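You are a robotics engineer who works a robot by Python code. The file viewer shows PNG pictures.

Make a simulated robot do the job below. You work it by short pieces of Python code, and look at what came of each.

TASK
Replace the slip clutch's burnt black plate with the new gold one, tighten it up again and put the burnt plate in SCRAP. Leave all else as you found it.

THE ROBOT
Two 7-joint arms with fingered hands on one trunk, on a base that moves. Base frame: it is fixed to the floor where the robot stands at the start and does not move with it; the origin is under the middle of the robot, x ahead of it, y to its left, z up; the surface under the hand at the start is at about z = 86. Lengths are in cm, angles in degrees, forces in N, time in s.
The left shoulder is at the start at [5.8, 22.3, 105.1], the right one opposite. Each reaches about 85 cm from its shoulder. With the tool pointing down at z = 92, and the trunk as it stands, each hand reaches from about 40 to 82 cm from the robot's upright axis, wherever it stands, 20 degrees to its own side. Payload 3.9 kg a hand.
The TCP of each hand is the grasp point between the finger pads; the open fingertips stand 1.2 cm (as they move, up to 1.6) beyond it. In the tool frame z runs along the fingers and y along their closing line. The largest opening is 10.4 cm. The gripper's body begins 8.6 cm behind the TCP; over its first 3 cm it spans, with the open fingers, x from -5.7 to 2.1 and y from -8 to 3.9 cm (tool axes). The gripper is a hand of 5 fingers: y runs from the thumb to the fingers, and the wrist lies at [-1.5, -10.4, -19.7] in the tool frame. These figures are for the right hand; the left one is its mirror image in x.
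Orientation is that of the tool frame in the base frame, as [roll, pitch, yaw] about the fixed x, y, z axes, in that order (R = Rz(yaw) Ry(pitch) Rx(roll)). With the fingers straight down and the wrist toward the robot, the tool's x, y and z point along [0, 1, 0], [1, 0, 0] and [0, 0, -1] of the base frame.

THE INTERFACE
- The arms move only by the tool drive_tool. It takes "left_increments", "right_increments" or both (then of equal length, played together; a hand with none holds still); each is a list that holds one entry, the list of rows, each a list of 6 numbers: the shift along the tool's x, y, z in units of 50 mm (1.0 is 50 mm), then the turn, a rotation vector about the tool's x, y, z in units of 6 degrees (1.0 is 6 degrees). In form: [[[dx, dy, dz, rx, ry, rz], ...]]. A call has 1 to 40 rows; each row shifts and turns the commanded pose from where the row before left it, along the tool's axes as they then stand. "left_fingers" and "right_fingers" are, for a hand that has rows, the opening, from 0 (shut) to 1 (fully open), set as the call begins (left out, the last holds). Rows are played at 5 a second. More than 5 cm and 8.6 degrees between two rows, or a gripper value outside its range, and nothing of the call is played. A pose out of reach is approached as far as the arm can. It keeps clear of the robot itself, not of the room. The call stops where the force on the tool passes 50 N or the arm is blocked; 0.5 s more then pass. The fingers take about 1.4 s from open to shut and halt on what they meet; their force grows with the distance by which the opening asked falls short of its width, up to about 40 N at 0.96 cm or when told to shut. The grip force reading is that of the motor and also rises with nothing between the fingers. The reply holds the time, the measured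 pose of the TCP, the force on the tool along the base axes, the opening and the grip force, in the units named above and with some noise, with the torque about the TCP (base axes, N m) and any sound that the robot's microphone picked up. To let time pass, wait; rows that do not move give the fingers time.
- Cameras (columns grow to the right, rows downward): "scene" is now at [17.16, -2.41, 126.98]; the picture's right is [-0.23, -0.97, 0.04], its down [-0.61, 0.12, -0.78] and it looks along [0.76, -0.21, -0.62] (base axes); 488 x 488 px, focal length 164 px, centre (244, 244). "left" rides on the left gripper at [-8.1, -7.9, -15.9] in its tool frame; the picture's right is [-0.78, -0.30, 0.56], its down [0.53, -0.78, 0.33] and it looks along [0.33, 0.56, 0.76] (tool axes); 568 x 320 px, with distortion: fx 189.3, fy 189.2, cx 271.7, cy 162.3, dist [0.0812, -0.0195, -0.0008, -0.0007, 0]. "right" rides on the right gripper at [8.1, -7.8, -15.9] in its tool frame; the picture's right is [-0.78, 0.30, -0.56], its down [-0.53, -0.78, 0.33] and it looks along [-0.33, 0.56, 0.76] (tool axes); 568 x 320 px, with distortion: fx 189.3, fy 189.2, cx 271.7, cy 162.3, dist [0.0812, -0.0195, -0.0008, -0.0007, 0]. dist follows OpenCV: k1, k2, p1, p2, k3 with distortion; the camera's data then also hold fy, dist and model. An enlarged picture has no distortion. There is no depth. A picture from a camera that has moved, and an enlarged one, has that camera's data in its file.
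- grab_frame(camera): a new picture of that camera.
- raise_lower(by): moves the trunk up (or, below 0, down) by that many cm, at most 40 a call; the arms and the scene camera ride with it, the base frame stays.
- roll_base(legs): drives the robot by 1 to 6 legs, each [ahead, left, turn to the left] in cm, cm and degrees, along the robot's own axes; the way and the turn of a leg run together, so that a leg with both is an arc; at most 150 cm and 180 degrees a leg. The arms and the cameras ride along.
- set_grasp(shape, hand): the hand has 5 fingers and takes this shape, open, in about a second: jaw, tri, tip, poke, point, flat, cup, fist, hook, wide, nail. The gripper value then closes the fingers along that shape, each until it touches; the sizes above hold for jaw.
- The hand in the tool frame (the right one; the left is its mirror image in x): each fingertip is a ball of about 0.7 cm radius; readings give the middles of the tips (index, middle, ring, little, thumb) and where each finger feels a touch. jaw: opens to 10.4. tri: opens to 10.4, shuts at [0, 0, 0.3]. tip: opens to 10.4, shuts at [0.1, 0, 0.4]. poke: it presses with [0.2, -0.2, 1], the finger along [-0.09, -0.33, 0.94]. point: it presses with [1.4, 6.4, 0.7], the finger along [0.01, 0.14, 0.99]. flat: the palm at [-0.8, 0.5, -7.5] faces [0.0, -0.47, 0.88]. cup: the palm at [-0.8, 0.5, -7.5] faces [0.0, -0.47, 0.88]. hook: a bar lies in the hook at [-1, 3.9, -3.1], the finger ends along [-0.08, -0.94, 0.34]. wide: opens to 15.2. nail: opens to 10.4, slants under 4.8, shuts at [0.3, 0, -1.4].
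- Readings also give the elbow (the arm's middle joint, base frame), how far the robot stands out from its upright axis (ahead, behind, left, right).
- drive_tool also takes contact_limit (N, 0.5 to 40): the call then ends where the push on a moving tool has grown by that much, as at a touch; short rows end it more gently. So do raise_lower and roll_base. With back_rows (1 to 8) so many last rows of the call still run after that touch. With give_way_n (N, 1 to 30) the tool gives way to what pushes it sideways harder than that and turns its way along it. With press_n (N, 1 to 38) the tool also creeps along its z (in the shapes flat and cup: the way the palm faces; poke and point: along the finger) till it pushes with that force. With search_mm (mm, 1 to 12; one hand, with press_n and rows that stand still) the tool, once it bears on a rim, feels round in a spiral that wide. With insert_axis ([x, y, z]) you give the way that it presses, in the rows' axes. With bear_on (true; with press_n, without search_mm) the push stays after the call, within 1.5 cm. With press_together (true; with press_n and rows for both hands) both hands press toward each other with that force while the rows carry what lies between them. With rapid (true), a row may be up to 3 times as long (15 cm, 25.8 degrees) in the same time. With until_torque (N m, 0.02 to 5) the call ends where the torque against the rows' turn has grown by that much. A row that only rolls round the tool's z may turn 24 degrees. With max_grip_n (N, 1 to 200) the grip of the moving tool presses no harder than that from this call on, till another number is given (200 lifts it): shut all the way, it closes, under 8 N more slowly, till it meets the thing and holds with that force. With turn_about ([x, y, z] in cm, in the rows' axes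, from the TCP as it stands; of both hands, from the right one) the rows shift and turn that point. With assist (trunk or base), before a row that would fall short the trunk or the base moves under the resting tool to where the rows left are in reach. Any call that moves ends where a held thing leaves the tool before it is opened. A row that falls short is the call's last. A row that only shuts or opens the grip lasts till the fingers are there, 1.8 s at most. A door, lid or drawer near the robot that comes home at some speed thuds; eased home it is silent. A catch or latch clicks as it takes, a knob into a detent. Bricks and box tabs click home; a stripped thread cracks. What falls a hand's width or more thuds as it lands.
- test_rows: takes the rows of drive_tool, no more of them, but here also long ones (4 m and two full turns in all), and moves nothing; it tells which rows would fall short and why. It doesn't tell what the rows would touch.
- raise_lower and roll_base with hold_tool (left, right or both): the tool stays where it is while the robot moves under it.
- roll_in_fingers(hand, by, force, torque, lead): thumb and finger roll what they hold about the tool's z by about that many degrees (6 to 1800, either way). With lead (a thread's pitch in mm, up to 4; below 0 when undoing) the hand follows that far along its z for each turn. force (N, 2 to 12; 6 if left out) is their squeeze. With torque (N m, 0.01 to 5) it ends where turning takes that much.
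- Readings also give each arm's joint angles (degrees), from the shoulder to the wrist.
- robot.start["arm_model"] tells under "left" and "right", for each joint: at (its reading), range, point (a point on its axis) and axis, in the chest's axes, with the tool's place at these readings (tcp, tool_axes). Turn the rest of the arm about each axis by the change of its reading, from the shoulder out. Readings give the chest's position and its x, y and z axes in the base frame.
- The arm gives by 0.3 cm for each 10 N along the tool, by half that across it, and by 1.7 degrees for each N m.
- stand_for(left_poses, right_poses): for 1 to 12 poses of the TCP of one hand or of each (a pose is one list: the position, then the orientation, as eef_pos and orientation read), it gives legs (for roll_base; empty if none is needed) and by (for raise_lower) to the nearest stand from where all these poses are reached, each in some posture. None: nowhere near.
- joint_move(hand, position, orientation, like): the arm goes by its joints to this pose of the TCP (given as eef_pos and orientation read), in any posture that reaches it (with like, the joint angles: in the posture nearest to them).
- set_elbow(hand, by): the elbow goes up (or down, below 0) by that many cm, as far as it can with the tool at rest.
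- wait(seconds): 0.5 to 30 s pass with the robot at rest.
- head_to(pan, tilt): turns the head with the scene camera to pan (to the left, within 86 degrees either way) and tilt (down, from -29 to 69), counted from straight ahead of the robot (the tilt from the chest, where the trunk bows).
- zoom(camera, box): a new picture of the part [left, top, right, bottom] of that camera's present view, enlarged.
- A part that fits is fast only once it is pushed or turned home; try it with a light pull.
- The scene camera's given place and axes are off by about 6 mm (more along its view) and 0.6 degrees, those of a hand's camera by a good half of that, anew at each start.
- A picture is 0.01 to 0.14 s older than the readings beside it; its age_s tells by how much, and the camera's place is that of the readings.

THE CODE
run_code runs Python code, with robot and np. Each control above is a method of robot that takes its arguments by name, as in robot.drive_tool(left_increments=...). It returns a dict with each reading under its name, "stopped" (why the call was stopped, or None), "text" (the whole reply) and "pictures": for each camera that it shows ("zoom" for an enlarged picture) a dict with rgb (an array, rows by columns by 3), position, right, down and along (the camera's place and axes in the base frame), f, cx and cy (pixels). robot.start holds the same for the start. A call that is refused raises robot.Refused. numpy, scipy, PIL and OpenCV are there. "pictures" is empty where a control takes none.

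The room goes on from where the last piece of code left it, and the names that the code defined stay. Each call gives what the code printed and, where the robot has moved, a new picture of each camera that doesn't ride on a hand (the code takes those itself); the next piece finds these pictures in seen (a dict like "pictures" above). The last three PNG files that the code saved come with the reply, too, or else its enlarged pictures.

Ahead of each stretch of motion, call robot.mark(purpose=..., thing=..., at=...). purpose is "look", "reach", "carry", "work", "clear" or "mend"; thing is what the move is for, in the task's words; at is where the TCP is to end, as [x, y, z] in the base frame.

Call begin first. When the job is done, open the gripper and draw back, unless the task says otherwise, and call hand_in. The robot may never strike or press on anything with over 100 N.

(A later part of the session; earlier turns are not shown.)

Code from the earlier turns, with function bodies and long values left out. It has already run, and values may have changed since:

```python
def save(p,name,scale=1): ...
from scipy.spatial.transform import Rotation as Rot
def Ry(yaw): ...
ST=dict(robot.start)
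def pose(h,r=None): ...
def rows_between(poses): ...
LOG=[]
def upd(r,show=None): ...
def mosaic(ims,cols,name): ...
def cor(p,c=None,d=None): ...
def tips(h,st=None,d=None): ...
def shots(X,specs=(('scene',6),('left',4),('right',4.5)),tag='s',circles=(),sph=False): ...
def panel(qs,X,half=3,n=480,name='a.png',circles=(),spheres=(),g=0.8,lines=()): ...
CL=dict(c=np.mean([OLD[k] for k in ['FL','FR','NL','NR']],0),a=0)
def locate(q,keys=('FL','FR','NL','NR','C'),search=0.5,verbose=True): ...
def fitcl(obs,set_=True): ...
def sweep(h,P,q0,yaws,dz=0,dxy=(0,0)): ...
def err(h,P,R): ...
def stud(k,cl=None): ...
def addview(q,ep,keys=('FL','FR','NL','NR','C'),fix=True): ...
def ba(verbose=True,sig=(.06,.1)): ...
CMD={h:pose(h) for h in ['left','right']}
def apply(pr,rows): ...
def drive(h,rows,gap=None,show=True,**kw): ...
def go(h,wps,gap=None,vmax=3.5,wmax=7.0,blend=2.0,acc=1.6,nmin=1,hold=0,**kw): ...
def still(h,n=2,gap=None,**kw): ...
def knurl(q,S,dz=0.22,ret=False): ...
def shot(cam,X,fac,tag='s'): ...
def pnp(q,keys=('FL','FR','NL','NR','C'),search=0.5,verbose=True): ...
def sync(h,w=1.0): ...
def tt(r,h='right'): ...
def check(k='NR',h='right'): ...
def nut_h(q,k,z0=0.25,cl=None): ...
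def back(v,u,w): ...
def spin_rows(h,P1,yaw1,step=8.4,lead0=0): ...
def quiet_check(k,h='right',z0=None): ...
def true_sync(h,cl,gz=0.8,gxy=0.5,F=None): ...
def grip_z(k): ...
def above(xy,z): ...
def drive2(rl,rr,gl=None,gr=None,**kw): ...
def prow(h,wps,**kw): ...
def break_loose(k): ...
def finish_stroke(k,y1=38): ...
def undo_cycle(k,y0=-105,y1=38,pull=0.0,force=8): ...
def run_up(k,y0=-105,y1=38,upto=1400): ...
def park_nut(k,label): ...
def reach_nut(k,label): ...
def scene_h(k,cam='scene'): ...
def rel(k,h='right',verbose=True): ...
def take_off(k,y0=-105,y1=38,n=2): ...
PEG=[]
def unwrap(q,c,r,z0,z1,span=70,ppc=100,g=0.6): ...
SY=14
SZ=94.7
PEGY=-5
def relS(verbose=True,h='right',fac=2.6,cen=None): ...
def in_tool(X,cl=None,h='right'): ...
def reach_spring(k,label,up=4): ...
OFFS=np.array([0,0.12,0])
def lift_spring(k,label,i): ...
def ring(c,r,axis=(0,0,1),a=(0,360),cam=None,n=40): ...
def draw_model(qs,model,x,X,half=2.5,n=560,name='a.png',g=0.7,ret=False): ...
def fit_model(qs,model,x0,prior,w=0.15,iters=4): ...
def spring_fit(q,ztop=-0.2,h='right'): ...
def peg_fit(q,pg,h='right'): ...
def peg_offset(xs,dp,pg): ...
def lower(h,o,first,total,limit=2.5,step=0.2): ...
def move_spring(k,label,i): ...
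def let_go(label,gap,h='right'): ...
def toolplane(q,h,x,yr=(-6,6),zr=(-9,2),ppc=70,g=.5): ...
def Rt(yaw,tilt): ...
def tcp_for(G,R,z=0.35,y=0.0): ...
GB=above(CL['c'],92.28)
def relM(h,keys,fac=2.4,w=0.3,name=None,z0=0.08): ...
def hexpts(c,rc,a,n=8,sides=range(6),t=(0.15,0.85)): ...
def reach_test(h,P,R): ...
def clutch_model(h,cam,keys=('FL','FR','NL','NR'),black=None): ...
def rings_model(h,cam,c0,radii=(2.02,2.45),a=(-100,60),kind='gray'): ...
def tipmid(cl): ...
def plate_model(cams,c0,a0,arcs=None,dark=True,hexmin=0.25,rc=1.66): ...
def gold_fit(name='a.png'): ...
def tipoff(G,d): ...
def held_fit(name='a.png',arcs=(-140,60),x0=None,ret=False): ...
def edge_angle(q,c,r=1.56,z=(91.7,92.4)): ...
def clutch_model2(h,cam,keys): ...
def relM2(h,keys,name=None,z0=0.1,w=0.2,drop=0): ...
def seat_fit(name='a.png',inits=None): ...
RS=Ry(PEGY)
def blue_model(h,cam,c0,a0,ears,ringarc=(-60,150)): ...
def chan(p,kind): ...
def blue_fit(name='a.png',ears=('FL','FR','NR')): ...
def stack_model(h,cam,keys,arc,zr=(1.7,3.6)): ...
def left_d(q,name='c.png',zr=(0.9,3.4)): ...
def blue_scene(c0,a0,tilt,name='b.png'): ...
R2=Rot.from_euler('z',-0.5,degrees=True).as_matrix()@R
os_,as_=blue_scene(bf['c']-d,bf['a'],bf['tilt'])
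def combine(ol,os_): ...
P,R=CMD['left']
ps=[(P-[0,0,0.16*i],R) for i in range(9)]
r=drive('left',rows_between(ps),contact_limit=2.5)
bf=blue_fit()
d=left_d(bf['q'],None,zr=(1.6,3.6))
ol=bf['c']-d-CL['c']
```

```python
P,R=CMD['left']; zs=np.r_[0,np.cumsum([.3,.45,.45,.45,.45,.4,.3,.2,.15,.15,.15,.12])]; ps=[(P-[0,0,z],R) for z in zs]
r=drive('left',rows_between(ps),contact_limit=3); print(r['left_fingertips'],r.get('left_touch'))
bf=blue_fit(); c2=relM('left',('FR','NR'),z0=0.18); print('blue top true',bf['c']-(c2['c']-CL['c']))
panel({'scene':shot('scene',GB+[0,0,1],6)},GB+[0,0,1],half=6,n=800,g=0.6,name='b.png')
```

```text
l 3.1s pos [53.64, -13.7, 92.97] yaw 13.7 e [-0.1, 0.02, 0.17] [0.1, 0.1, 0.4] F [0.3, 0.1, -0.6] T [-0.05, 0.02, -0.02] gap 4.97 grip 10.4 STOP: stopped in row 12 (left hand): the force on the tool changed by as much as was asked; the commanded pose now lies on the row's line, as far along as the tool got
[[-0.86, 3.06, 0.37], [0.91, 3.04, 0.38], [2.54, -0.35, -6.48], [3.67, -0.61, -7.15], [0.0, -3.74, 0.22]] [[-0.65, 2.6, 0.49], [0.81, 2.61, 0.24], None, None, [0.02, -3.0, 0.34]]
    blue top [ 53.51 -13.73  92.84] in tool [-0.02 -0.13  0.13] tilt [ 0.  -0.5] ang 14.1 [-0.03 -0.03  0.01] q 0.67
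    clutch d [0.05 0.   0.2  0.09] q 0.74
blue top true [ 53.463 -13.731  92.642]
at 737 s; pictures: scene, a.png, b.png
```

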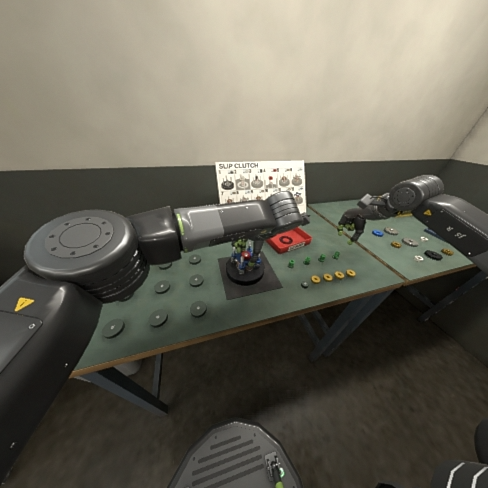

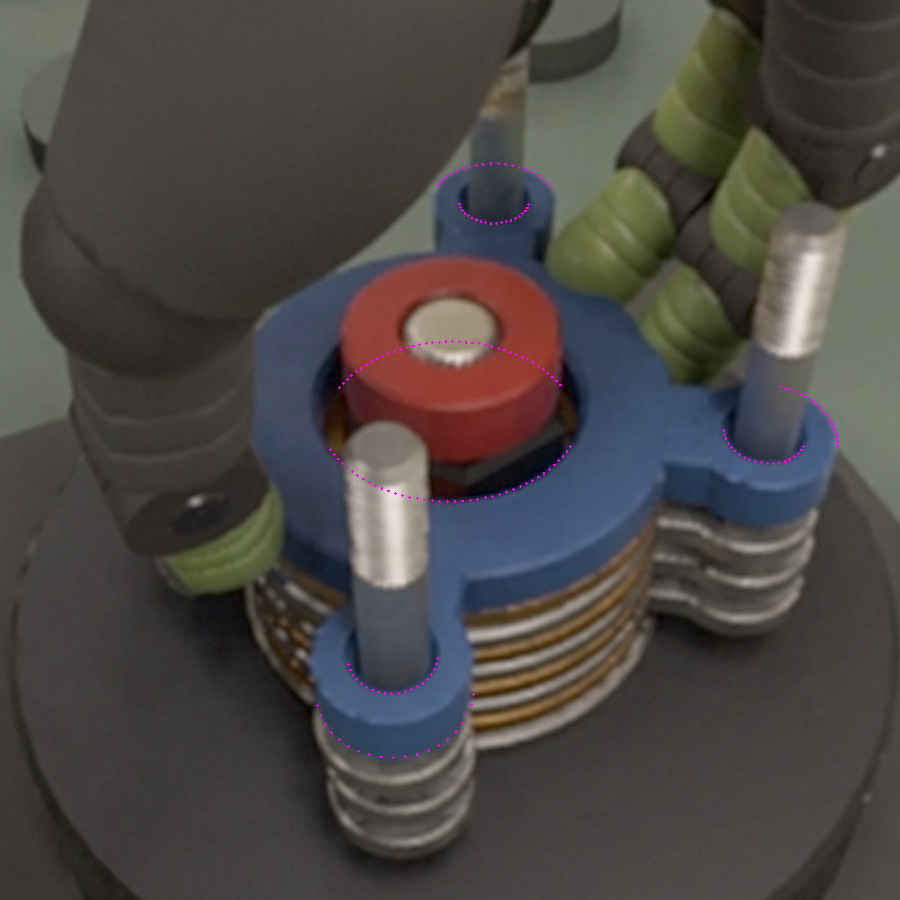

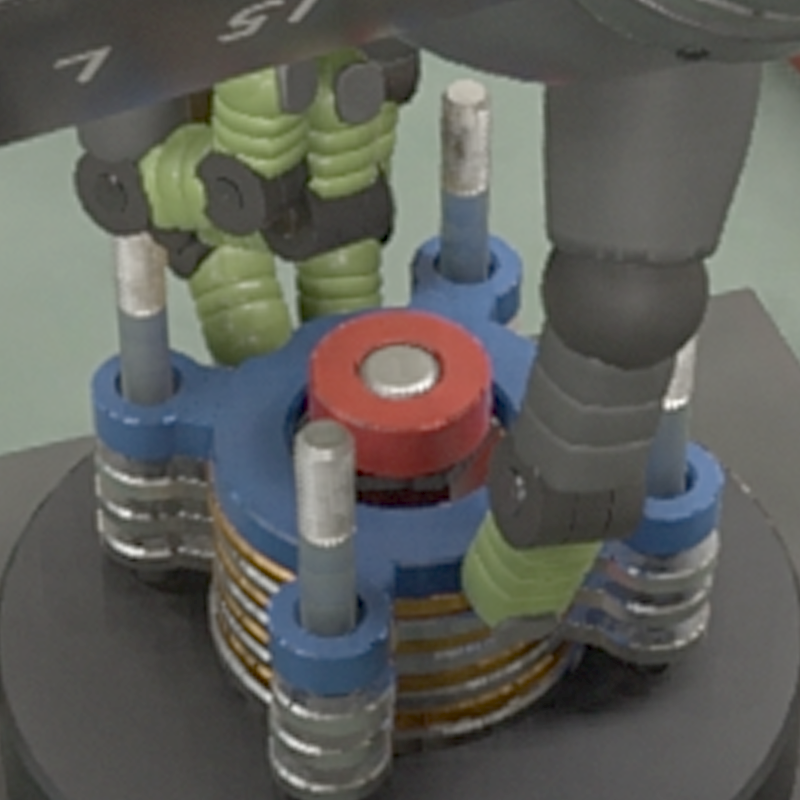

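```python
robot.mark(purpose='clear',thing='blue pressure plate',at=[54,20,113])
P,R=CMD['left']; r=drive('left',[[0.]*6]+rows_between([(P,R),(P+[0,0,.15],R)]),gap=6.6); print(r['left_fingertips'],r.get('left_touch'))
r=upd(robot.set_grasp(shape='tri',hand='right'))
P,R=CMD['left']; rl=prow('left',[(P+[0,0,9],R),((54,20,113),Ry(-20))],blend=3.5,vmax=3.2,acc=0.8)
SPZ=88.35; pg=PEG[3]; xy=(pg-RS@OFFS)[:2]
robot.mark(purpose='reach',thing='near left spring',at=[xy[0],xy[1],SPZ])
rr=[[0.]*6]*8+prow('right',[(above(xy,90.8),RS)],vmax=1.2,acc=.6)
r=drive2(rl,rr,gr=2.8)
qcl=shot('scene',CL['c']-[0,0,2.5],6); save(qcl,'b.png',1.6); fitcl([locate(qcl)],False)
def spring_on_peg(i,name='a.png'):
    pg=PEG[i]; q=shot('right',pg+[0,0,.8],4); cam=cor(q)['position']; h='right'
    def model(x):
        top=above(pg,88.56)+x; ax=np.array([0,0,1.])
        return [(h,)+ring(top,0.47,ax,(-170,170),cam,50)+('G',0),(h,)+ring(top,0.84,ax,(100,260),cam,30)+('green',-1),(h,)+ring(top,0.84,ax,(-80,20),cam,20)+('G',-1)]
    best=None
    for dx,dy in ((0,0),(.2,0),(-.2,0),(0,.2),(0,-.2)):
        x,qq=fit_model({h:q},model,[dx,dy,0.03],lambda x:np.r_[(x[2]-0.03)/0.02],w=0.2)
        if best is None or qq>best[1]: best=(x,qq)
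    x,qq=best; top=above(pg,88.56)+x; P,R=pose('right'); print('    spring top',top.round(2),'in tool',(R.T@(top-P)).round(2),'q %.2f'%qq)
    if name: draw_model({h:q},model,x,top,half=3,n=500,name=name)
    return top,qq
top,qq=spring_on_peg(3)
```

```text
l 1.8s pos [53.62, -13.67, 93.02] yaw 13.7 e [-0.02, 0.03, -0.1] [0.2, 0.0, 0.0] F [-0.6, -0.4, 0.6] T [-0.02, -0.05, 0.01] gap 6.88 grip 0.0 
[[-0.9, 4.0, 0.41], [0.86, 4.03, 0.38], [2.58, -0.7, -5.63], [3.53, -0.74, -6.11], [-0.03, -4.09, 0.34]] None
l pos [ 54.02  19.92 113.03] yaw -20.2 e [ 0.02 -0.08  0.03] F [0.3, -0.6, 0.1] gap 6.88 
r pos [ 53.47 -50.12  90.65] yaw -4.6 e [ 0.14 -0.15 -0.15] F [0.1, 0.6, -0.6] gap 2.83 
scene {'FL': [55.57, -10.24], 'FR': [56.95, -15.74], 'NL': [50.09, -11.61], 'NR': [51.44, -17.1], 'C': [53.48, -13.69]}
clutch [ 53.506 -13.678  96.11 ] 13.95 maxres 0.028
    spring top [ 53.38 -50.11  88.59] in tool [-0.   -0.07  2.06] q 0.95
at 744 s; pictures: scene, b.png, a.png
```

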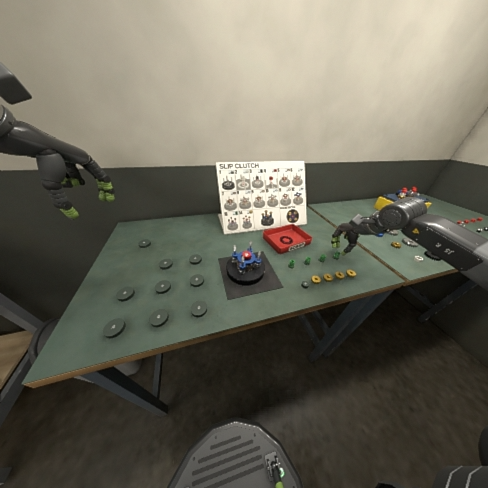

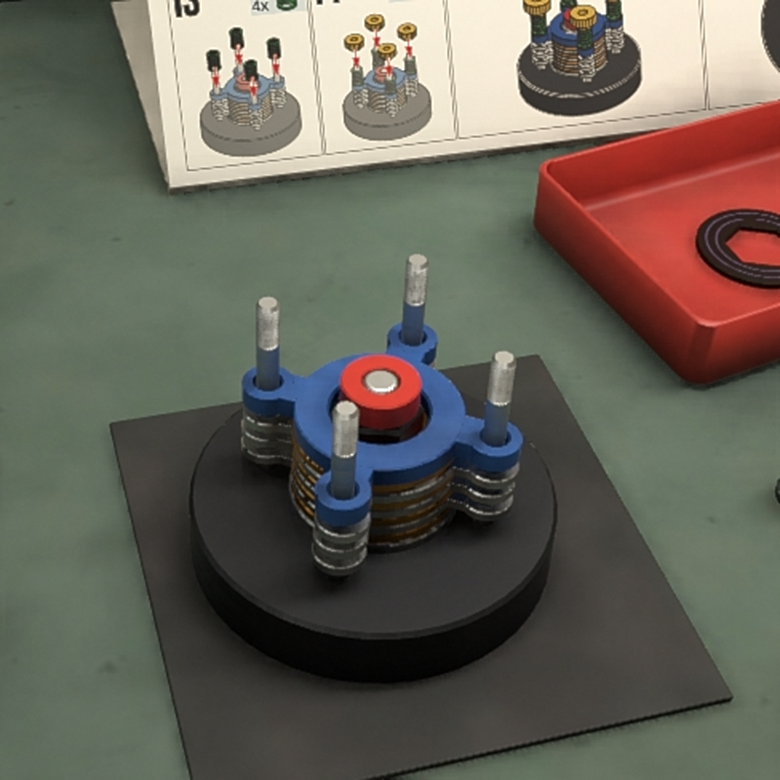

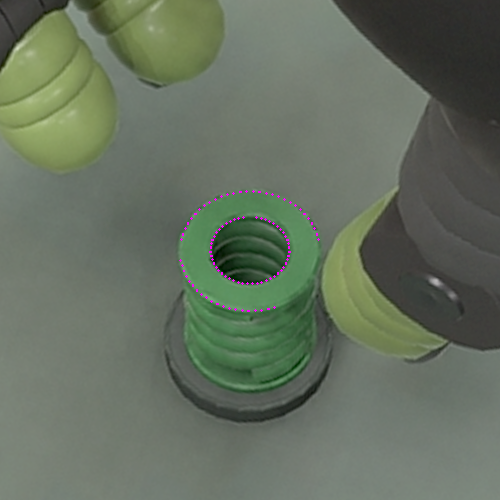

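```python
def pick_spring(i,top):
    P,R=pose('right'); C,Rc=CMD['right']; dl=(top-R@np.array([0,0.12,-0.15]))-P
    r=go('right',[(C+dl*[1,1,.5],Rc),(C+dl,Rc)],vmax=0.9,acc=.6,blend=.4,contact_limit=4)
    if r['stopped']: return None
    t2,qq=spring_on_peg(i,None); P,R=pose('right'); zt=(R.T@(t2-P))[2]
    dl=(t2-R@np.array([0,0.12,zt]))-P; C,Rc=CMD['right']
    r=drive('right',rows_between([(C,Rc),(C+np.clip(dl,-.2,.2)*0.7,Rc)])+[[0.]*6]*3,gap=0,max_grip_n=8); tt(r)
    if not r.get('right_touch') or r['right_finger_gap']<0.3: return None
    return zt
VISK={'NL':(), 'FL':('NL',),'NR':('FL','NL'),'FR':('FL','NL')}
def stud_model(cam,k,others,own=(0.3,1.4),collar=True):
    h='right'
    def model(x):
        cl=dict(c=CL['c']+x[:3],a=CL['a']); m=[]
        for kk in tuple(others)+(k,):
            S=stud(kk,cl); d=(cam-S)*[1,1,0]; d/=np.linalg.norm(d); e=np.cross([0,0,1],d)
            if kk!=k: m.append((h,)+ring(S-[0,0,.03],0.32,(0,0,1),(115,245),cam,16)+('gray',0))
            for sg in (1,-1): m.append((h,S+sg*.385*e-np.linspace(*(own if kk==k else (.25,1.2)),12)[:,None]*[0,0,1.],np.tile(sg*e,(12,1)),'gray',0))
        if collar:
            m.append((h,)+ring(above(cl['c'],93.83+x[2]),1.27,(0,0,1),(105,255),cam,40)+('red',-1)); m.append((h,)+ring(stud('C',cl)-[0,0,.03],0.50,(0,0,1),(95,265),cam,24)+('min',-1))
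        S=stud(k,cl); m.append((h,)+ring(S-[0,0,.02],0.31,(0,0,1),(-100,100),cam,24)+('gray',0))
        return m
    return model
def spring_vs_stud(k,zt,name='a.png',others=None,collar=True):
    P,R=pose('right'); q=shot('right',P-[0,0,2.5],2.6); cam=cor(q)['position']; xs,ms=spring_fit(shot('right',P-[0,0,1.5],4.5),zt)
    m=stud_model(cam,k,VISK[k] if others is None else others,collar=collar); best=None
    for x0 in ([0.03,-0.08,.07],[-.1,-.1,.07],[.15,-.1,.07],[0.03,.07,.07]):
        x,qq=fit_model({'right':q},m,x0,lambda x:np.r_[(x[2]-.07)/0.05],w=0.18,iters=5)
        if best is None or qq>best[1]: best=(x,qq)
    x,qq=best; bot=P+R@(xs[:3]+2.2*np.r_[xs[3:],1]); o=stud(k)+x-bot
    print('    clutch d',x.round(2),'q %.2f'%qq,'offset to stud',o.round(2))
    draw_model({'right':q},lambda _:m(x)+ms(xs),None,P-[0,0,3],half=5.5,n=900,name=name); return o,xs,x
def carry_spring(k,label,zt):
    S=stud(k); R=Ry(SY); xy=(S-R@OFFS)[:2]; P,R_0=CMD['right']
    robot.mark(purpose='carry',thing=label,at=[xy[0],xy[1],SZ])
    zs=S[2]+1.3+2.2+zt
    wps=[(P+[0,0,4],R_0),(above(P[:2]*.55+xy*.45,101.5),Ry(5)),(above(xy,101.5),R),(above(xy,zs),R)]
    r=go('right',wps,blend=3,vmax=3.2,acc=0.8,hold=1); tt(r); return not r['stopped']
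zt=pick_spring(3,top); print(zt)
if zt is not None and carry_spring('NL','near left spring',zt):
    o,xs,dd=spring_vs_stud('NL',zt)
    P=pose('right')[0]; panel({c:shot(c,P-[0,0,2],f) for c,f in [('scene',6),('left',6)]},P-[0,0,2.3],half=2.5,n=500,g=0.7,name='b.png')
```

```text
r 1.5s pos [53.2, -50.04, 88.26] yaw -4.6 e [0.08, -0.09, -0.33] [0.2, 0.7, 0.4] F [-0.6, -0.7, 0.0] T [-0.02, -0.01, 0.0] gap 2.83 grip 0.0 
    spring top [ 53.33 -50.02  88.59] in tool [ 0.03  0.12 -0.33] q 0.94
r 2.6s pos [53.18, -50.02, 88.32] yaw -4.6 e [0.06, -0.09, -0.27] [0.2, 0.7, 0.4] F [0.85, -0.34, 0.04] T [-0.02, -0.02, 0.04] gap 1.05 grip 7.1 
    tips [[0.88, 1.06, 0.35], [-0.89, 1.17, 0.38], [-0.01, -1.32, 0.29]] touch [[0.5, 0.61, 0.43], [-0.61, 0.62, 0.36], [-0.11, -0.72, 0.31]]
-0.3321482170071148
r 4.9s pos [50.01, -11.6, 98.96] yaw 14.2 e [0.06, 0.04, -0.32] [0.2, 0.7, 0.2] F [-0.7, -0.6, -0.1] T [-0.01, 0.0, 0.02] gap 1.05 grip 7.9 
    tips [[0.9, 1.04, 0.36], [-0.89, 1.17, 0.38], [-0.03, -1.25, 0.18]] touch [[0.57, 0.57, 0.39], [-0.73, 0.66, 0.39], [-0.12, -0.7, 0.21]]
    spring top in tool [ 0.03  0.11 -0.33] tilt [-1.4 -0.7] bottom [-0.03  0.08] q 0.65
    clutch d [ 0.01 -0.02  0.08] q 0.32 offset to stud [ 0.01 -0.04 -0.9 ]
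at 753 s; pictures: scene, a.png, b.png
```

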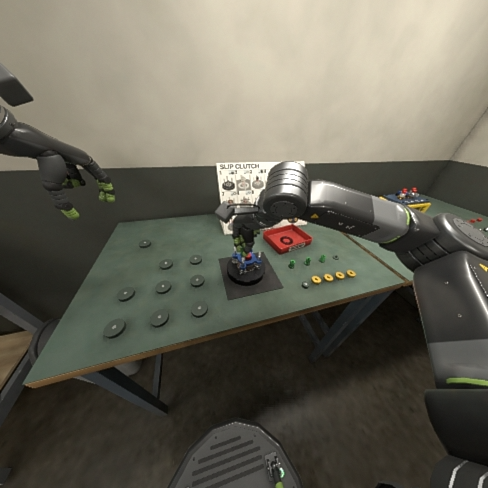

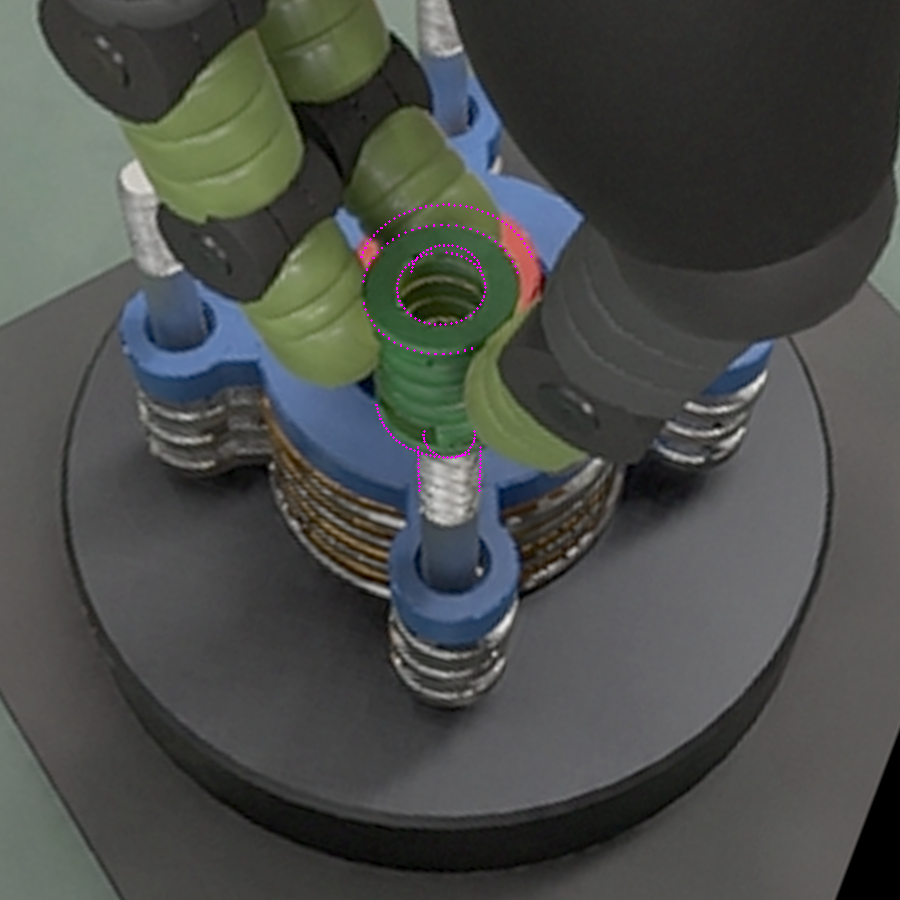

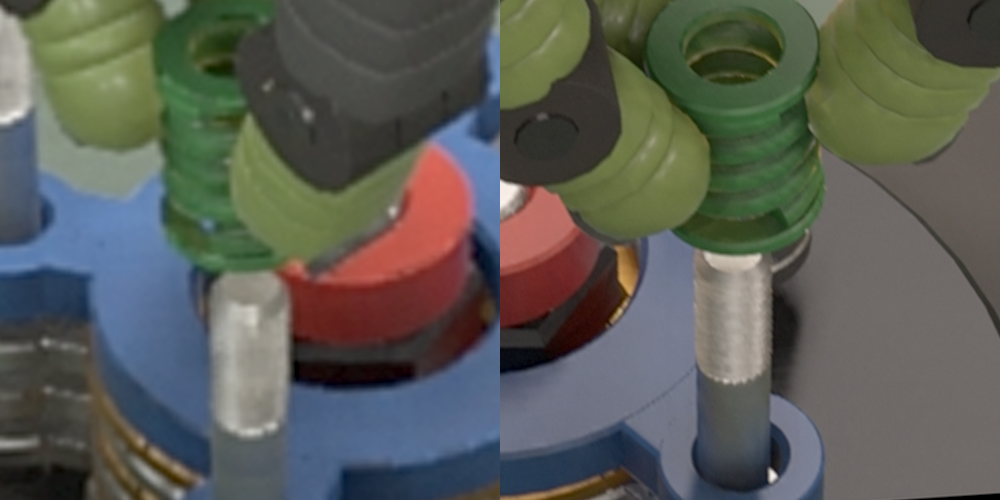

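```python
_chan3=chan
def chan(p,kind):
    if kind=='spr':
        a=p['rgb'].astype(float); return np.minimum(a[...,1]-a[...,0],a[...,1]-a[...,2])/(a.mean(2)+30)*100
    return _chan3(p,kind)
def hand_spheres(h='right',st=None):
    st=st or ST; P,R=pose(h,st); t=np.array(st[h+'_fingertips']); sg=1 if h=='right' else -1; S=[]
    for i in (0,1):
        if t[i][2]<-2: continue
        dip=t[i]+[0,1.15,-1.45]; pip=np.array([t[i][0]*.9,min(4.4,t[i][1]+2.0),-3.3]); mcp=np.array([t[i][0]*.8,2.2,-7])
        for a,b,r0,r1 in ((t[i],dip,.75,.9),(dip,pip,.9,1.0),(pip,mcp,1.,1.1)): S+=[(a+(b-a)*u,r0+(r1-r0)*u) for u in np.linspace(0,1,5)]
    ip=t[4]+[0,-.9,-2.0]; m=np.array([0,min(-2.8,t[4][1]*.6-2),-4.8]); cm=np.array([0,-3,-9])
    for a,b,r0,r1 in ((t[4],ip,.88,1.15),(ip,m,1.15,1.3),(m,cm,1.4,2.0)): S+=[(a+(b-a)*u,r0+(r1-r0)*u) for u in np.linspace(0,1,6)]
    return [(P+R@c,r) for c,r in S]
def visible(X,cam,occ):
    v=cam-X; L=np.linalg.norm(v,axis=1); v=v/L[:,None]; ok=np.ones(len(X),bool)
    for c,r in occ:
        t=((c-X)*v).sum(1); ok&=~((t>0)&(t<L)&(np.linalg.norm(c-X-v*t[:,None],axis=1)<r))
    return ok
def fit1(q,h,feats,occ,dof,w=0.25,starts=(0,),prior=None):
    """rigid shift of feature curves along the given directions; hidden points are left out"""
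    cam=cor(q)['position']; fs=[]
    for X,N,kind,pol in feats:
        ok=visible(X,cam,occ); idx=np.where(ok)[0]
        for run in np.split(idx,np.where(np.diff(idx)>1)[0]+1):
            if len(run)>=4: fs.append((X[run],N[run],kind,pol))
    if not fs: return None
    dof=np.array(dof); model=lambda x:[(h,X+x@dof,N,kind,pol) for X,N,kind,pol in fs]; best=None
    for s in starts:
        x0=np.zeros(len(dof)); x0[0]=s
        x,qq=fit_model({h:q},model,x0,prior or (lambda x:x/0.5),w=w,iters=5)
        if best is None or qq>best[1]+0.02: best=(x,qq)
    return best[0],best[1],sum(len(f[0]) for f in fs),model(best[0])
def lateral(k,part,cams=(('scene',6),('left',6),('right',4.5)),name='a.png',studz=(0.3,1.4),extra_occ=(),sig=None):
    """part(cam)->(centre, feature curves); returns stud minus part, level"""
    S=stud(k); occ=hand_spheres()+list(extra_occ); A=[];b=[];ims=[]
    for h,fac in cams:
        q=shot(h,S+[0,0,.7],fac); cam=cor(q)['position']; v=(S-cam)*[1,1,0]; v/=np.linalg.norm(v); l=np.array([v[1],-v[0],0]); c,feats,pocc=part(cam)
        sf=[(S+sg*.385*l-np.linspace(*studz,16)[:,None]*[0,0,1.],np.tile(sg*l,(16,1)),'gray',0) for sg in (1,-1)]
        a=fit1(q,h,sf,occ+pocc,[l],w=0.16,starts=(0,.15,-.15)); p_=fit1(q,h,feats,occ,[l,[0,0,1]],w=0.22,starts=(0,.15,-.15),prior=lambda x:x/[.5,.25])
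        ms=(a[3] if a else [])+(p_[3] if p_ else []); ims+=draw_model({h:q},lambda _:ms,None,S+[0,0,.7],half=2.4,n=500,ret=True)
        if a and p_ and a[1]>0.55 and p_[1]>0.5 and a[2]>=14 and p_[2]>=12:
            e=l@(S-c)+a[0][0]-p_[0][0]; s_=0.03*np.sqrt(30/min(p_[2],30))/p_[1]; A.append(l[:2]/s_); b.append(e/s_); print('    %s: lateral %.2f (stud %.2f q%.2f n%d; part %.2f dz %.2f q%.2f n%d)'%(h,e,a[0][0],a[1],a[2],p_[0][0],p_[0][1],p_[1],p_[2]))
        else: print('    %s: unusable'%h,a and (a[1],a[2]),p_ and (p_[1],p_[2]))
    o0=(S+[0.02,-0.07,0]-c)[:2]; A+=[[1/.12,0],[0,1/.12]]; b+=list(o0/.12)
    o=np.linalg.lstsq(np.array(A),np.array(b),rcond=None)[0]; print('    offset',o.round(2),'(by readings',o0.round(2),')')
    mosaic(ims,len(ims),name); return np.r_[o,S[2]+.07-c[2]]
def spring_part(xs):
    P,R=pose('right'); top=P+R@xs[:3]; ax=-R@np.array([xs[3],xs[4],1.]); ax/=np.linalg.norm(ax); bot=top-2.2*ax
    return lambda cam:(bot,[ring(bot+.05*ax,0.83,ax,(-95,95),cam,50)+('spr',-1)],[(bot+ax*z,.8) for z in (.5,1.,1.5)])
o=lateral('NL',spring_part(xs))
```

```text
scene: lateral 0.04 (stud 0.00 q0.88 n32; part -0.02 dz -0.08 q0.83 n35)
    left: lateral -0.08 (stud -0.11 q0.84 n32; part -0.03 dz 0.42 q1.00 n38)
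    right: lateral 0.02 (stud 0.01 q0.66 n32; part 0.00 dz -0.00 q0.97 n32)
    offset [ 0.09 -0.07] (by readings [ 0.02 -0.09] )
at 753 s; pictures: a.png
```

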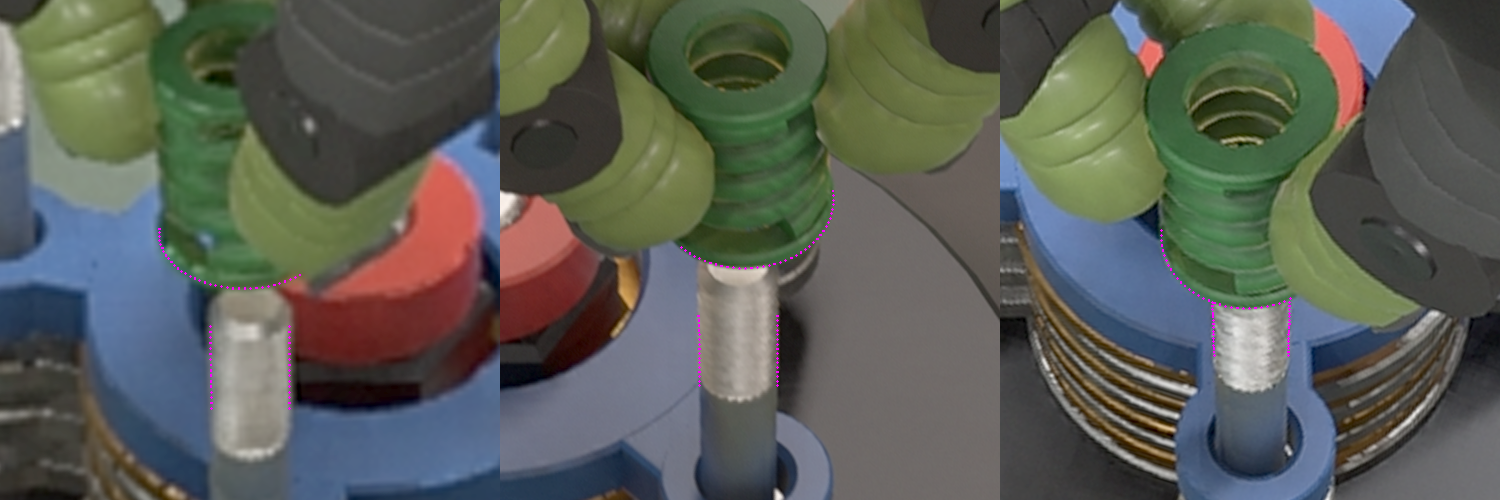

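```python
def start_on(o,depth,limit=2.0):
    P,R=CMD['right']; gap=-o[2]; oo=np.r_[o[:2],0]; z1=max(gap-0.25,0.1); n=int(np.ceil((gap+depth-z1)/0.14))
    ps=[(P,R),(P+oo*.8-[0,0,z1*.5],R),(P+oo-[0,0,z1],R)]+[(P+oo-[0,0,z1+(gap+depth-z1)*(i+1)/n],R) for i in range(n)]
    return drive('right',rows_between(ps),contact_limit=limit)
def seat_spring(k,xs):
    P=pose('right')[0]; x2,ms=spring_fit(shot('right',P-[0,0,1.5],4.5),xs[2])
    if np.abs(x2[3:]-xs[3:]).max()>np.radians(5) or abs(x2[2]-xs[2])>0.15 or LOG[-1]['stopped']: print('check'); return False
    rest=(P[2]-x2[2]-2.2)-0.07-92.63; C,R=CMD['right']; n=int(np.ceil((rest-0.4)/0.45))
    zs=np.r_[0,np.linspace(0,rest-0.4,n+1)[1:],rest-0.4+0.14*np.arange(1,6)]
    r=drive('right',rows_between([(C-[0,0,z],R) for z in zs]),contact_limit=2.5)
    zb=pose('right')[0][2]-x2[2]-2.2-0.07; print('    bottom z %.2f'%zb); return zb<92.85
r=start_on(o,0.55); tt(r)
P=pose('right')[0]; panel({c:shot(c,P-[0,0,1.5],f) for c,f in [('scene',6),('left',6),('right',4.5)]},P-[0,0,1.5],half=2.5,n=400,g=0.7,name='b.png')
ok=seat_spring('NL',xs); print(ok)
P=pose('right')[0]; panel({c:shot(c,P-[0,0,1.],f) for c,f in [('scene',6),('left',6),('right',4.5)]},P-[0,0,1.],half=2.5,n=400,g=0.7,name='c.png')
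```

```text
r 2.1s pos [50.01, -11.73, 97.66] yaw 14.2 e [-0.04, -0.01, -0.16] [0.2, 0.7, 0.2] F [0.8, 0.6, -0.9] T [0.01, 0.0, 0.0] gap 1.08 grip 5.5 
    tips [[0.85, 0.9, 0.36], [-0.89, 1.17, 0.38], [-0.03, -1.25, 0.18]] touch [[0.46, 0.63, 0.41], [-0.7, 0.58, 0.39], [-0.1, -0.7, 0.27]]
    spring top in tool [-0.01  0.07 -0.33] tilt [0.  0.3] bottom [-0.01  0.08] q 0.68
r 2.8s pos [50.12, -11.8, 94.71] yaw 14.2 e [0.07, -0.08, 0.28] [0.2, 0.7, 0.2] F [0.6, 0.6, 2.2] T [-0.03, 0.01, 0.01] gap 0.98 grip 7.1 STOP: stopped in row 11 (right hand): the force on the tool changed by as much as was asked; the commanded pose now lies on the row's line, as far along as the tool got
    bottom z 92.77
True
at 758 s; pictures: scene, b.png, c.png
```

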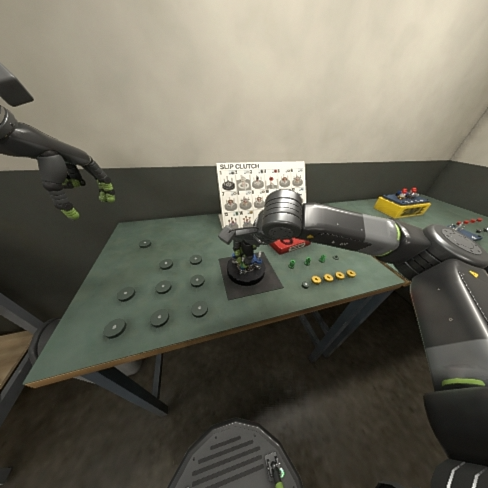

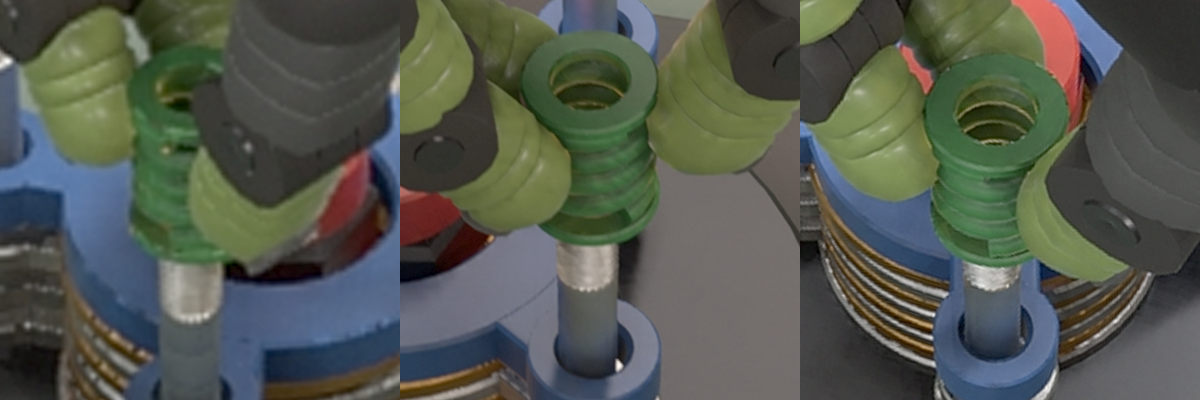

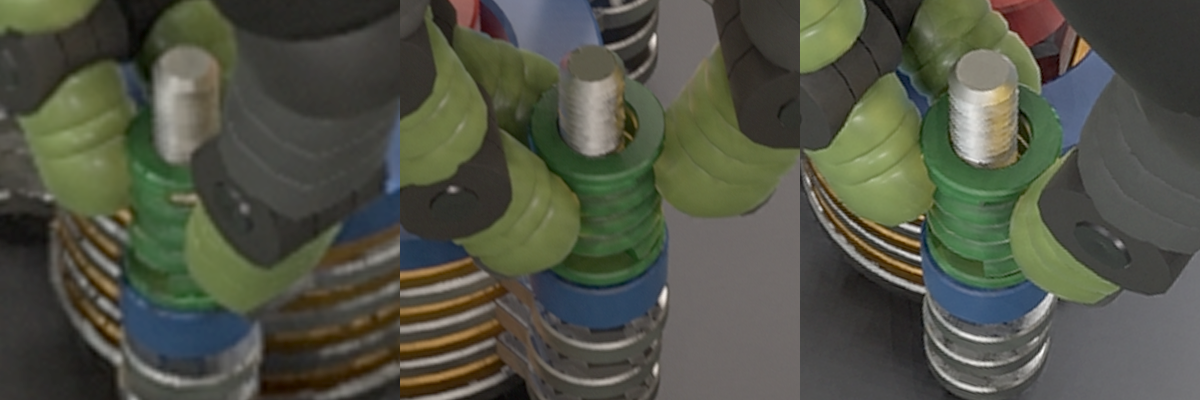

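```python
def reach_peg(i,label):
    RS=Ry(PEGY); xy=(PEG[i]-RS@OFFS)[:2]; P,R_0=CMD['right']
    robot.mark(purpose='reach',thing=label,at=[xy[0],xy[1],88.5])
    wps=[(above(P,100.5),R_0),(above(P[:2]*.35+xy*.65,100.0),Ry(2)),(above(xy,94.5),RS),(above(xy,90.8),RS)]
    r=go('right',wps,gap=2.8,blend=2.5,vmax=3.2,acc=0.9,hold=1); return not r['stopped']
r=let_go('near left spring',2.8); tt(r)
ok=reach_peg(2,'far left spring')
top,qq=spring_on_peg(2)
```

```text
r 1.7s pos [50.11, -11.84, 94.67] yaw 14.2 e [-0.01, -0.04, -0.04] [0.0, 0.0, 0.0] F [0.38, 0.52, 0.3] T [0.02, 0.0, 0.0] gap 2.76 grip 0.1 
    tips [[0.9, 2.05, 0.4], [-0.8, 2.05, 0.37], [0.0, -2.11, 0.24]] touch []
r 4.5s pos [52.98, -43.44, 90.74] yaw -4.6 e [-0.04, 0.0, -0.06] [0.2, 0.1, 0.4] F [0.0, -0.1, -0.4] T [-0.01, 0.0, 0.01] gap 2.76 grip 0.0 
    spring top [ 52.97 -43.51  88.59] in tool [-0.08 -0.    2.15] q 0.96
at 765 s; pictures: scene, a.png
```

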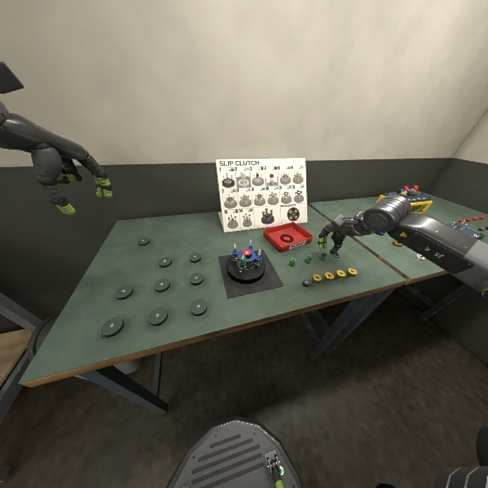

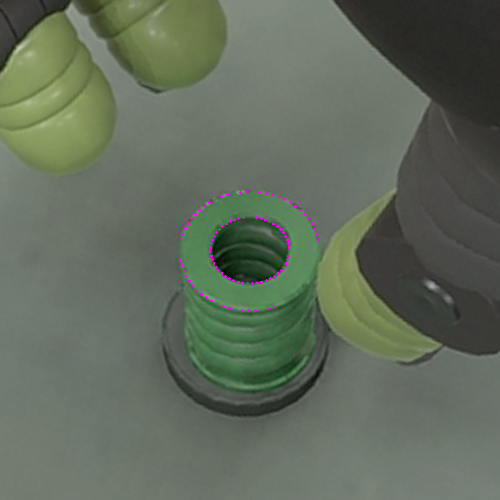

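```python
k='FL'
zt=pick_spring(2,top); print(zt)
if zt is not None:
    ok=carry_spring(k,'far left spring',zt)
    P=pose('right')[0]; xs,ms=spring_fit(shot('right',P-[0,0,1.5],4.5),zt)
    o=lateral(k,spring_part(xs)); print(o)
```

```text
r 1.7s pos [52.83, -43.58, 88.48] yaw -4.6 e [-0.06, -0.07, -0.02] [0.2, 0.1, 0.4] F [-0.1, 0.3, -0.7] T [-0.01, -0.01, -0.04] gap 2.76 grip 0.2 
    spring top [ 52.95 -43.55  88.59] in tool [ 0.04  0.12 -0.11] q 0.94
r 1.9s pos [52.84, -43.5, 88.53] yaw -4.6 e [-0.05, -0.02, 0.03] [0.2, 0.1, 0.4] F [1.73, 0.16, 0.23] T [-0.02, -0.02, -0.02] gap 0.81 grip 5.1 
    tips [[0.94, 1.04, 0.41], [-0.86, 0.99, 0.38], [0.05, -1.38, 0.31]] touch [[0.5, 0.65, 0.49], [-0.51, 0.72, 0.56], [0.16, -0.79, 0.26]]
-0.11125833795077249
r 4.4s pos [55.26, -10.33, 99.46] yaw 14.0 e [-0.2, -0.05, -0.04] [0.1, 0.0, 0.0] F [0.3, -0.8, -0.1] T [0.02, -0.01, -0.01] gap 0.58 grip 5.7 
    tips [[0.83, 0.92, 0.41], [-0.95, 1.04, 0.53], [-0.16, -1.38, 0.38]] touch [[0.53, 0.74, 0.37], [-0.52, 0.67, 0.5], [-0.05, -0.75, 0.34]]
    spring top in tool [-0.05 -0.01 -0.1 ] tilt [1.2 0.4] bottom [-0.01  0.01] q 0.72
    scene: lateral -0.08 (stud -0.01 q0.59 n32; part -0.07 dz -0.15 q0.88 n40)
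    left: lateral -0.08 (stud -0.04 q0.66 n32; part -0.27 dz 0.12 q0.89 n45)
    right: lateral -0.13 (stud 0.11 q0.84 n32; part 0.01 dz -0.01 q1.00 n36)
    offset [0.1  0.07] (by readings [0.32 0.01] )
[ 0.098  0.067 -1.177]
at 773 s; pictures: scene, a.png
```

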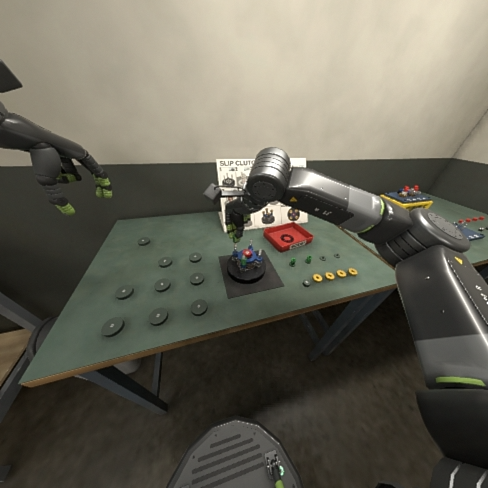

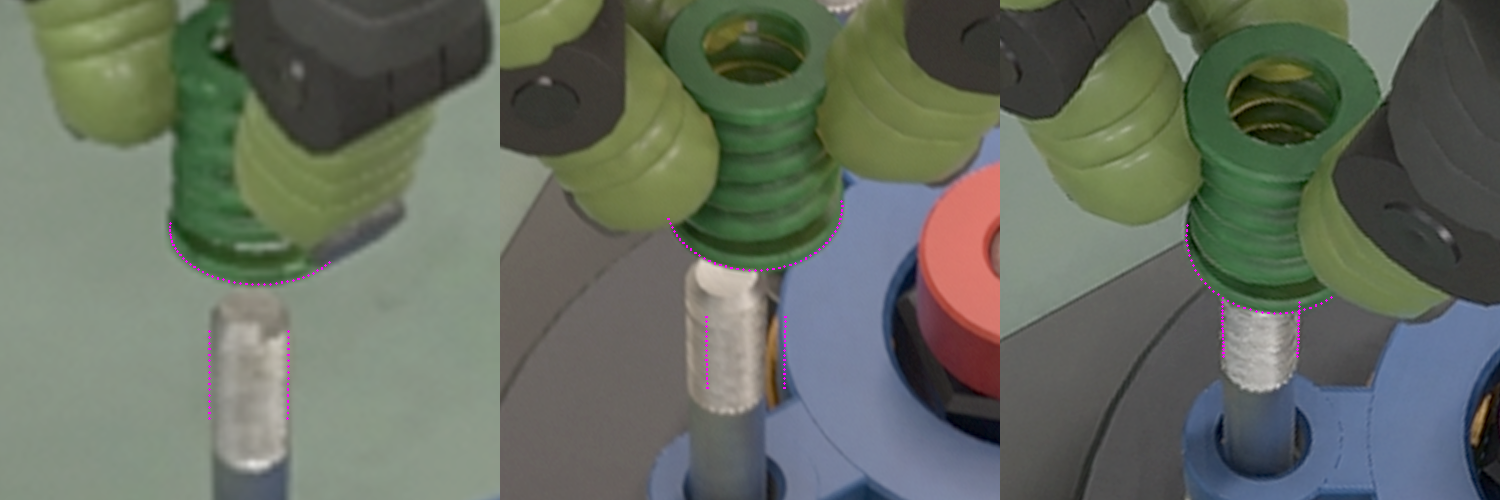

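```python
def lateral(k,part,cams=(('scene',6),('left',6),('right',4.5)),name='a.png',studz=(0.3,1.4),extra_occ=(),sig=None):
    """part(cam)->(centre, feature curves); returns stud minus part, level"""
    S=stud(k); occ=hand_spheres()+list(extra_occ); A=[];b=[];ims=[]
    for h,fac in cams:
        q=shot(h,S+[0,0,.7],fac); cam=cor(q)['position']; v=(S-cam)*[1,1,0]; v/=np.linalg.norm(v); l=np.array([v[1],-v[0],0]); c,feats,pocc=part(cam)
        kind,pol=('red',-1) if False else (('gray',0) if h=='scene' else ('gray',-1))
        sf=[(S+sg*.385*l-np.linspace(*studz,16)[:,None]*[0,0,1.],np.tile(sg*l,(16,1)),kind,pol) for sg in (1,-1)]
        a=fit1(q,h,sf,occ+pocc,[l],w=0.16,starts=(0,.15,-.15,.28,-.28)); p_=fit1(q,h,feats,occ,[l,[0,0,1]],w=0.22,starts=(0,.15,-.15),prior=lambda x:x/[.5,.25])
        ms=(a[3] if a else [])+(p_[3] if p_ else []); ims+=draw_model({h:q},lambda _:ms,None,S+[0,0,.7],half=2.4,n=500,ret=True)
        if a and p_ and a[1]>0.55 and p_[1]>0.5 and a[2]>=14 and p_[2]>=12:
            e=l@(S-c)+a[0][0]-p_[0][0]; s_=0.03*np.sqrt(30/min(p_[2],30))/p_[1]; A.append(l[:2]/s_); b.append(e/s_); print('    %s: lateral %.2f along %s (stud %.2f q%.2f n%d; part %.2f dz %.2f q%.2f n%d)'%(h,e,l[:2].round(2),a[0][0],a[1],a[2],p_[0][0],p_[0][1],p_[1],p_[2]))
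        else: print('    %s: unusable'%h,a and (a[1],a[2]),p_ and (p_[1],p_[2]))
    o0=(S+[0.02,-0.07,0]-c)[:2]; A+=[[1/.12,0],[0,1/.12]]; b+=list(o0/.12)
    o=np.linalg.lstsq(np.array(A),np.array(b),rcond=None)[0]; print('    offset',o.round(2),'(by readings',o0.round(2),') resid',(np.array(A)@o-np.array(b)).round(1))
    mosaic(ims,len(ims),name); return np.r_[o,S[2]+.07-c[2]]
o=lateral(k,spring_part(xs)); print(o)
```

```text
scene: lateral -0.27 along [-0.2  -0.98] (stud -0.20 q0.81 n32; part -0.08 dz -0.15 q0.90 n40)
    left: lateral -0.28 along [-0.9  -0.43] (stud -0.24 q0.75 n32; part -0.27 dz 0.12 q0.89 n45)
    right: lateral -0.13 along [-0.51 -0.86] (stud 0.11 q0.84 n32; part 0.01 dz -0.01 q1.00 n36)
    offset [0.21 0.13] (by readings [0.32 0.01] ) resid [ 2.8  1.  -3.  -0.9  1. ]
[ 0.209  0.133 -1.177]
at 773 s; pictures: a.png
```

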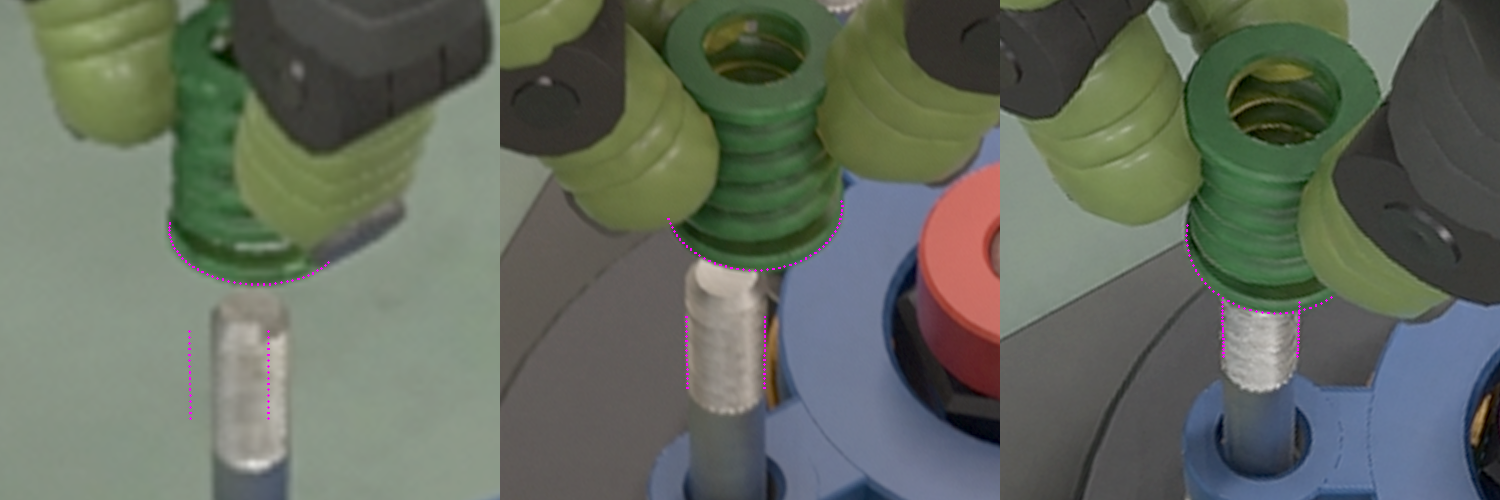

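```python
def lateral(k,part,cams=(('scene',6),('left',6),('right',4.5)),name='a.png',studz=(0.3,1.4),extra_occ=(),s0={}):
    """part(cam)->(centre, feature curves); returns stud minus part, level"""
    S=stud(k); occ=hand_spheres()+list(extra_occ); A=[];b=[];ims=[]
    for h,fac in cams:
        q=shot(h,S+[0,0,.7],fac); cam=cor(q)['position']; v=(S-cam)*[1,1,0]; v/=np.linalg.norm(v); l=np.array([v[1],-v[0],0]); c,feats,pocc=part(cam)
        kind,pol=(('gray',0) if h=='scene' else ('gray',-1)); st,w={'scene':((0,),0.1),'left':((-.24,-.1,0),0.14),'right':((0,.15,-.15),0.16)}[h]
        if h in s0: st,w=(s0[h],),0.08
        sf=[(S+sg*.385*l-np.linspace(*studz,16)[:,None]*[0,0,1.],np.tile(sg*l,(16,1)),kind,pol) for sg in (1,-1)]
        a=fit1(q,h,sf,occ+pocc,[l],w=w,starts=st); p_=fit1(q,h,feats,occ,[l,[0,0,1]],w=0.22,starts=(0,.15,-.15),prior=lambda x:x/[.5,.25])
        ms=(a[3] if a else [])+(p_[3] if p_ else []); ims+=draw_model({h:q},lambda _:ms,None,S+[0,0,.7],half=2.4,n=500,ret=True)
        if a and p_ and a[1]>0.5 and p_[1]>0.5 and a[2]>=14 and p_[2]>=12:
            e=l@(S-c)+a[0][0]-p_[0][0]; s_=0.03*np.sqrt(30/min(p_[2],30))/p_[1]; A.append(l[:2]/s_); b.append(e/s_); print('    %s: lateral %.2f along %s (stud %.2f q%.2f n%d; part %.2f dz %.2f q%.2f n%d)'%(h,e,l[:2].round(2),a[0][0],a[1],a[2],p_[0][0],p_[0][1],p_[1],p_[2]))
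        else: print('    %s: unusable'%h,a and (a[1],a[2]),p_ and (p_[1],p_[2]))
    o0=(S+[0.02,-0.07,0]-c)[:2]; A+=[[1/.12,0],[0,1/.12]]; b+=list(o0/.12)
    o=np.linalg.lstsq(np.array(A),np.array(b),rcond=None)[0]; print('    offset',o.round(2),'(by readings',o0.round(2),') resid',(np.array(A)@o-np.array(b)).round(1))
    mosaic(ims,len(ims),name); return np.r_[o,S[2]+.07-c[2]]
o=lateral(k,spring_part(xs)); print(o)
if np.abs(o[:2]-[0.29,0.01]).max()<0.06:
    r=start_on(o,0.55); ok=seat_spring(k,xs); print(ok)
    q=shot('left',stud(k)-[0,0,1.5],6); q2=shot('right',stud(k)-[0,0,1.5],4); panel({'l':q,'r':q2},stud(k)-[0,0,2],half=3.5,n=500)
```

```text
scene: lateral -0.08 along [-0.2  -0.98] (stud -0.01 q0.59 n32; part -0.08 dz -0.15 q0.88 n40)
    left: lateral -0.28 along [-0.9  -0.43] (stud -0.24 q0.72 n32; part -0.27 dz 0.12 q0.89 n45)
    right: lateral -0.13 along [-0.51 -0.86] (stud 0.11 q0.84 n32; part 0.01 dz -0.01 q1.00 n36)
    offset [ 0.3 -0. ] (by readings [0.32 0.01] ) resid [ 0.6  0.3 -0.7 -0.2 -0.1]
[ 0.301 -0.001 -1.177]
r 2.3s pos [55.56, -10.35, 97.71] yaw 14.1 e [-0.2, -0.07, -0.06] [0.1, 0.0, 0.1] F [0.1, 0.0, 0.1] T [-0.02, -0.03, 0.02] gap 0.54 grip 5.3 
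    spring top in tool [-0.04 -0.   -0.08] tilt [1.  0.8] bottom [-0.    0.03] q 0.71
r 2.8s pos [55.56, -10.33, 94.96] yaw 14.1 e [-0.2, -0.05, 0.38] [0.1, 0.0, 0.1] F [0.4, 0.9, 1.5] T [0.0, 0.01, -0.01] gap 0.56 grip 6.9 STOP: stopped in row 11 (right hand): the force on the tool changed by as much as was asked; the commanded pose now lies on the row's line, as far along as the tool got
    bottom z 92.77
True
at 778 s; pictures: scene, a.png
```

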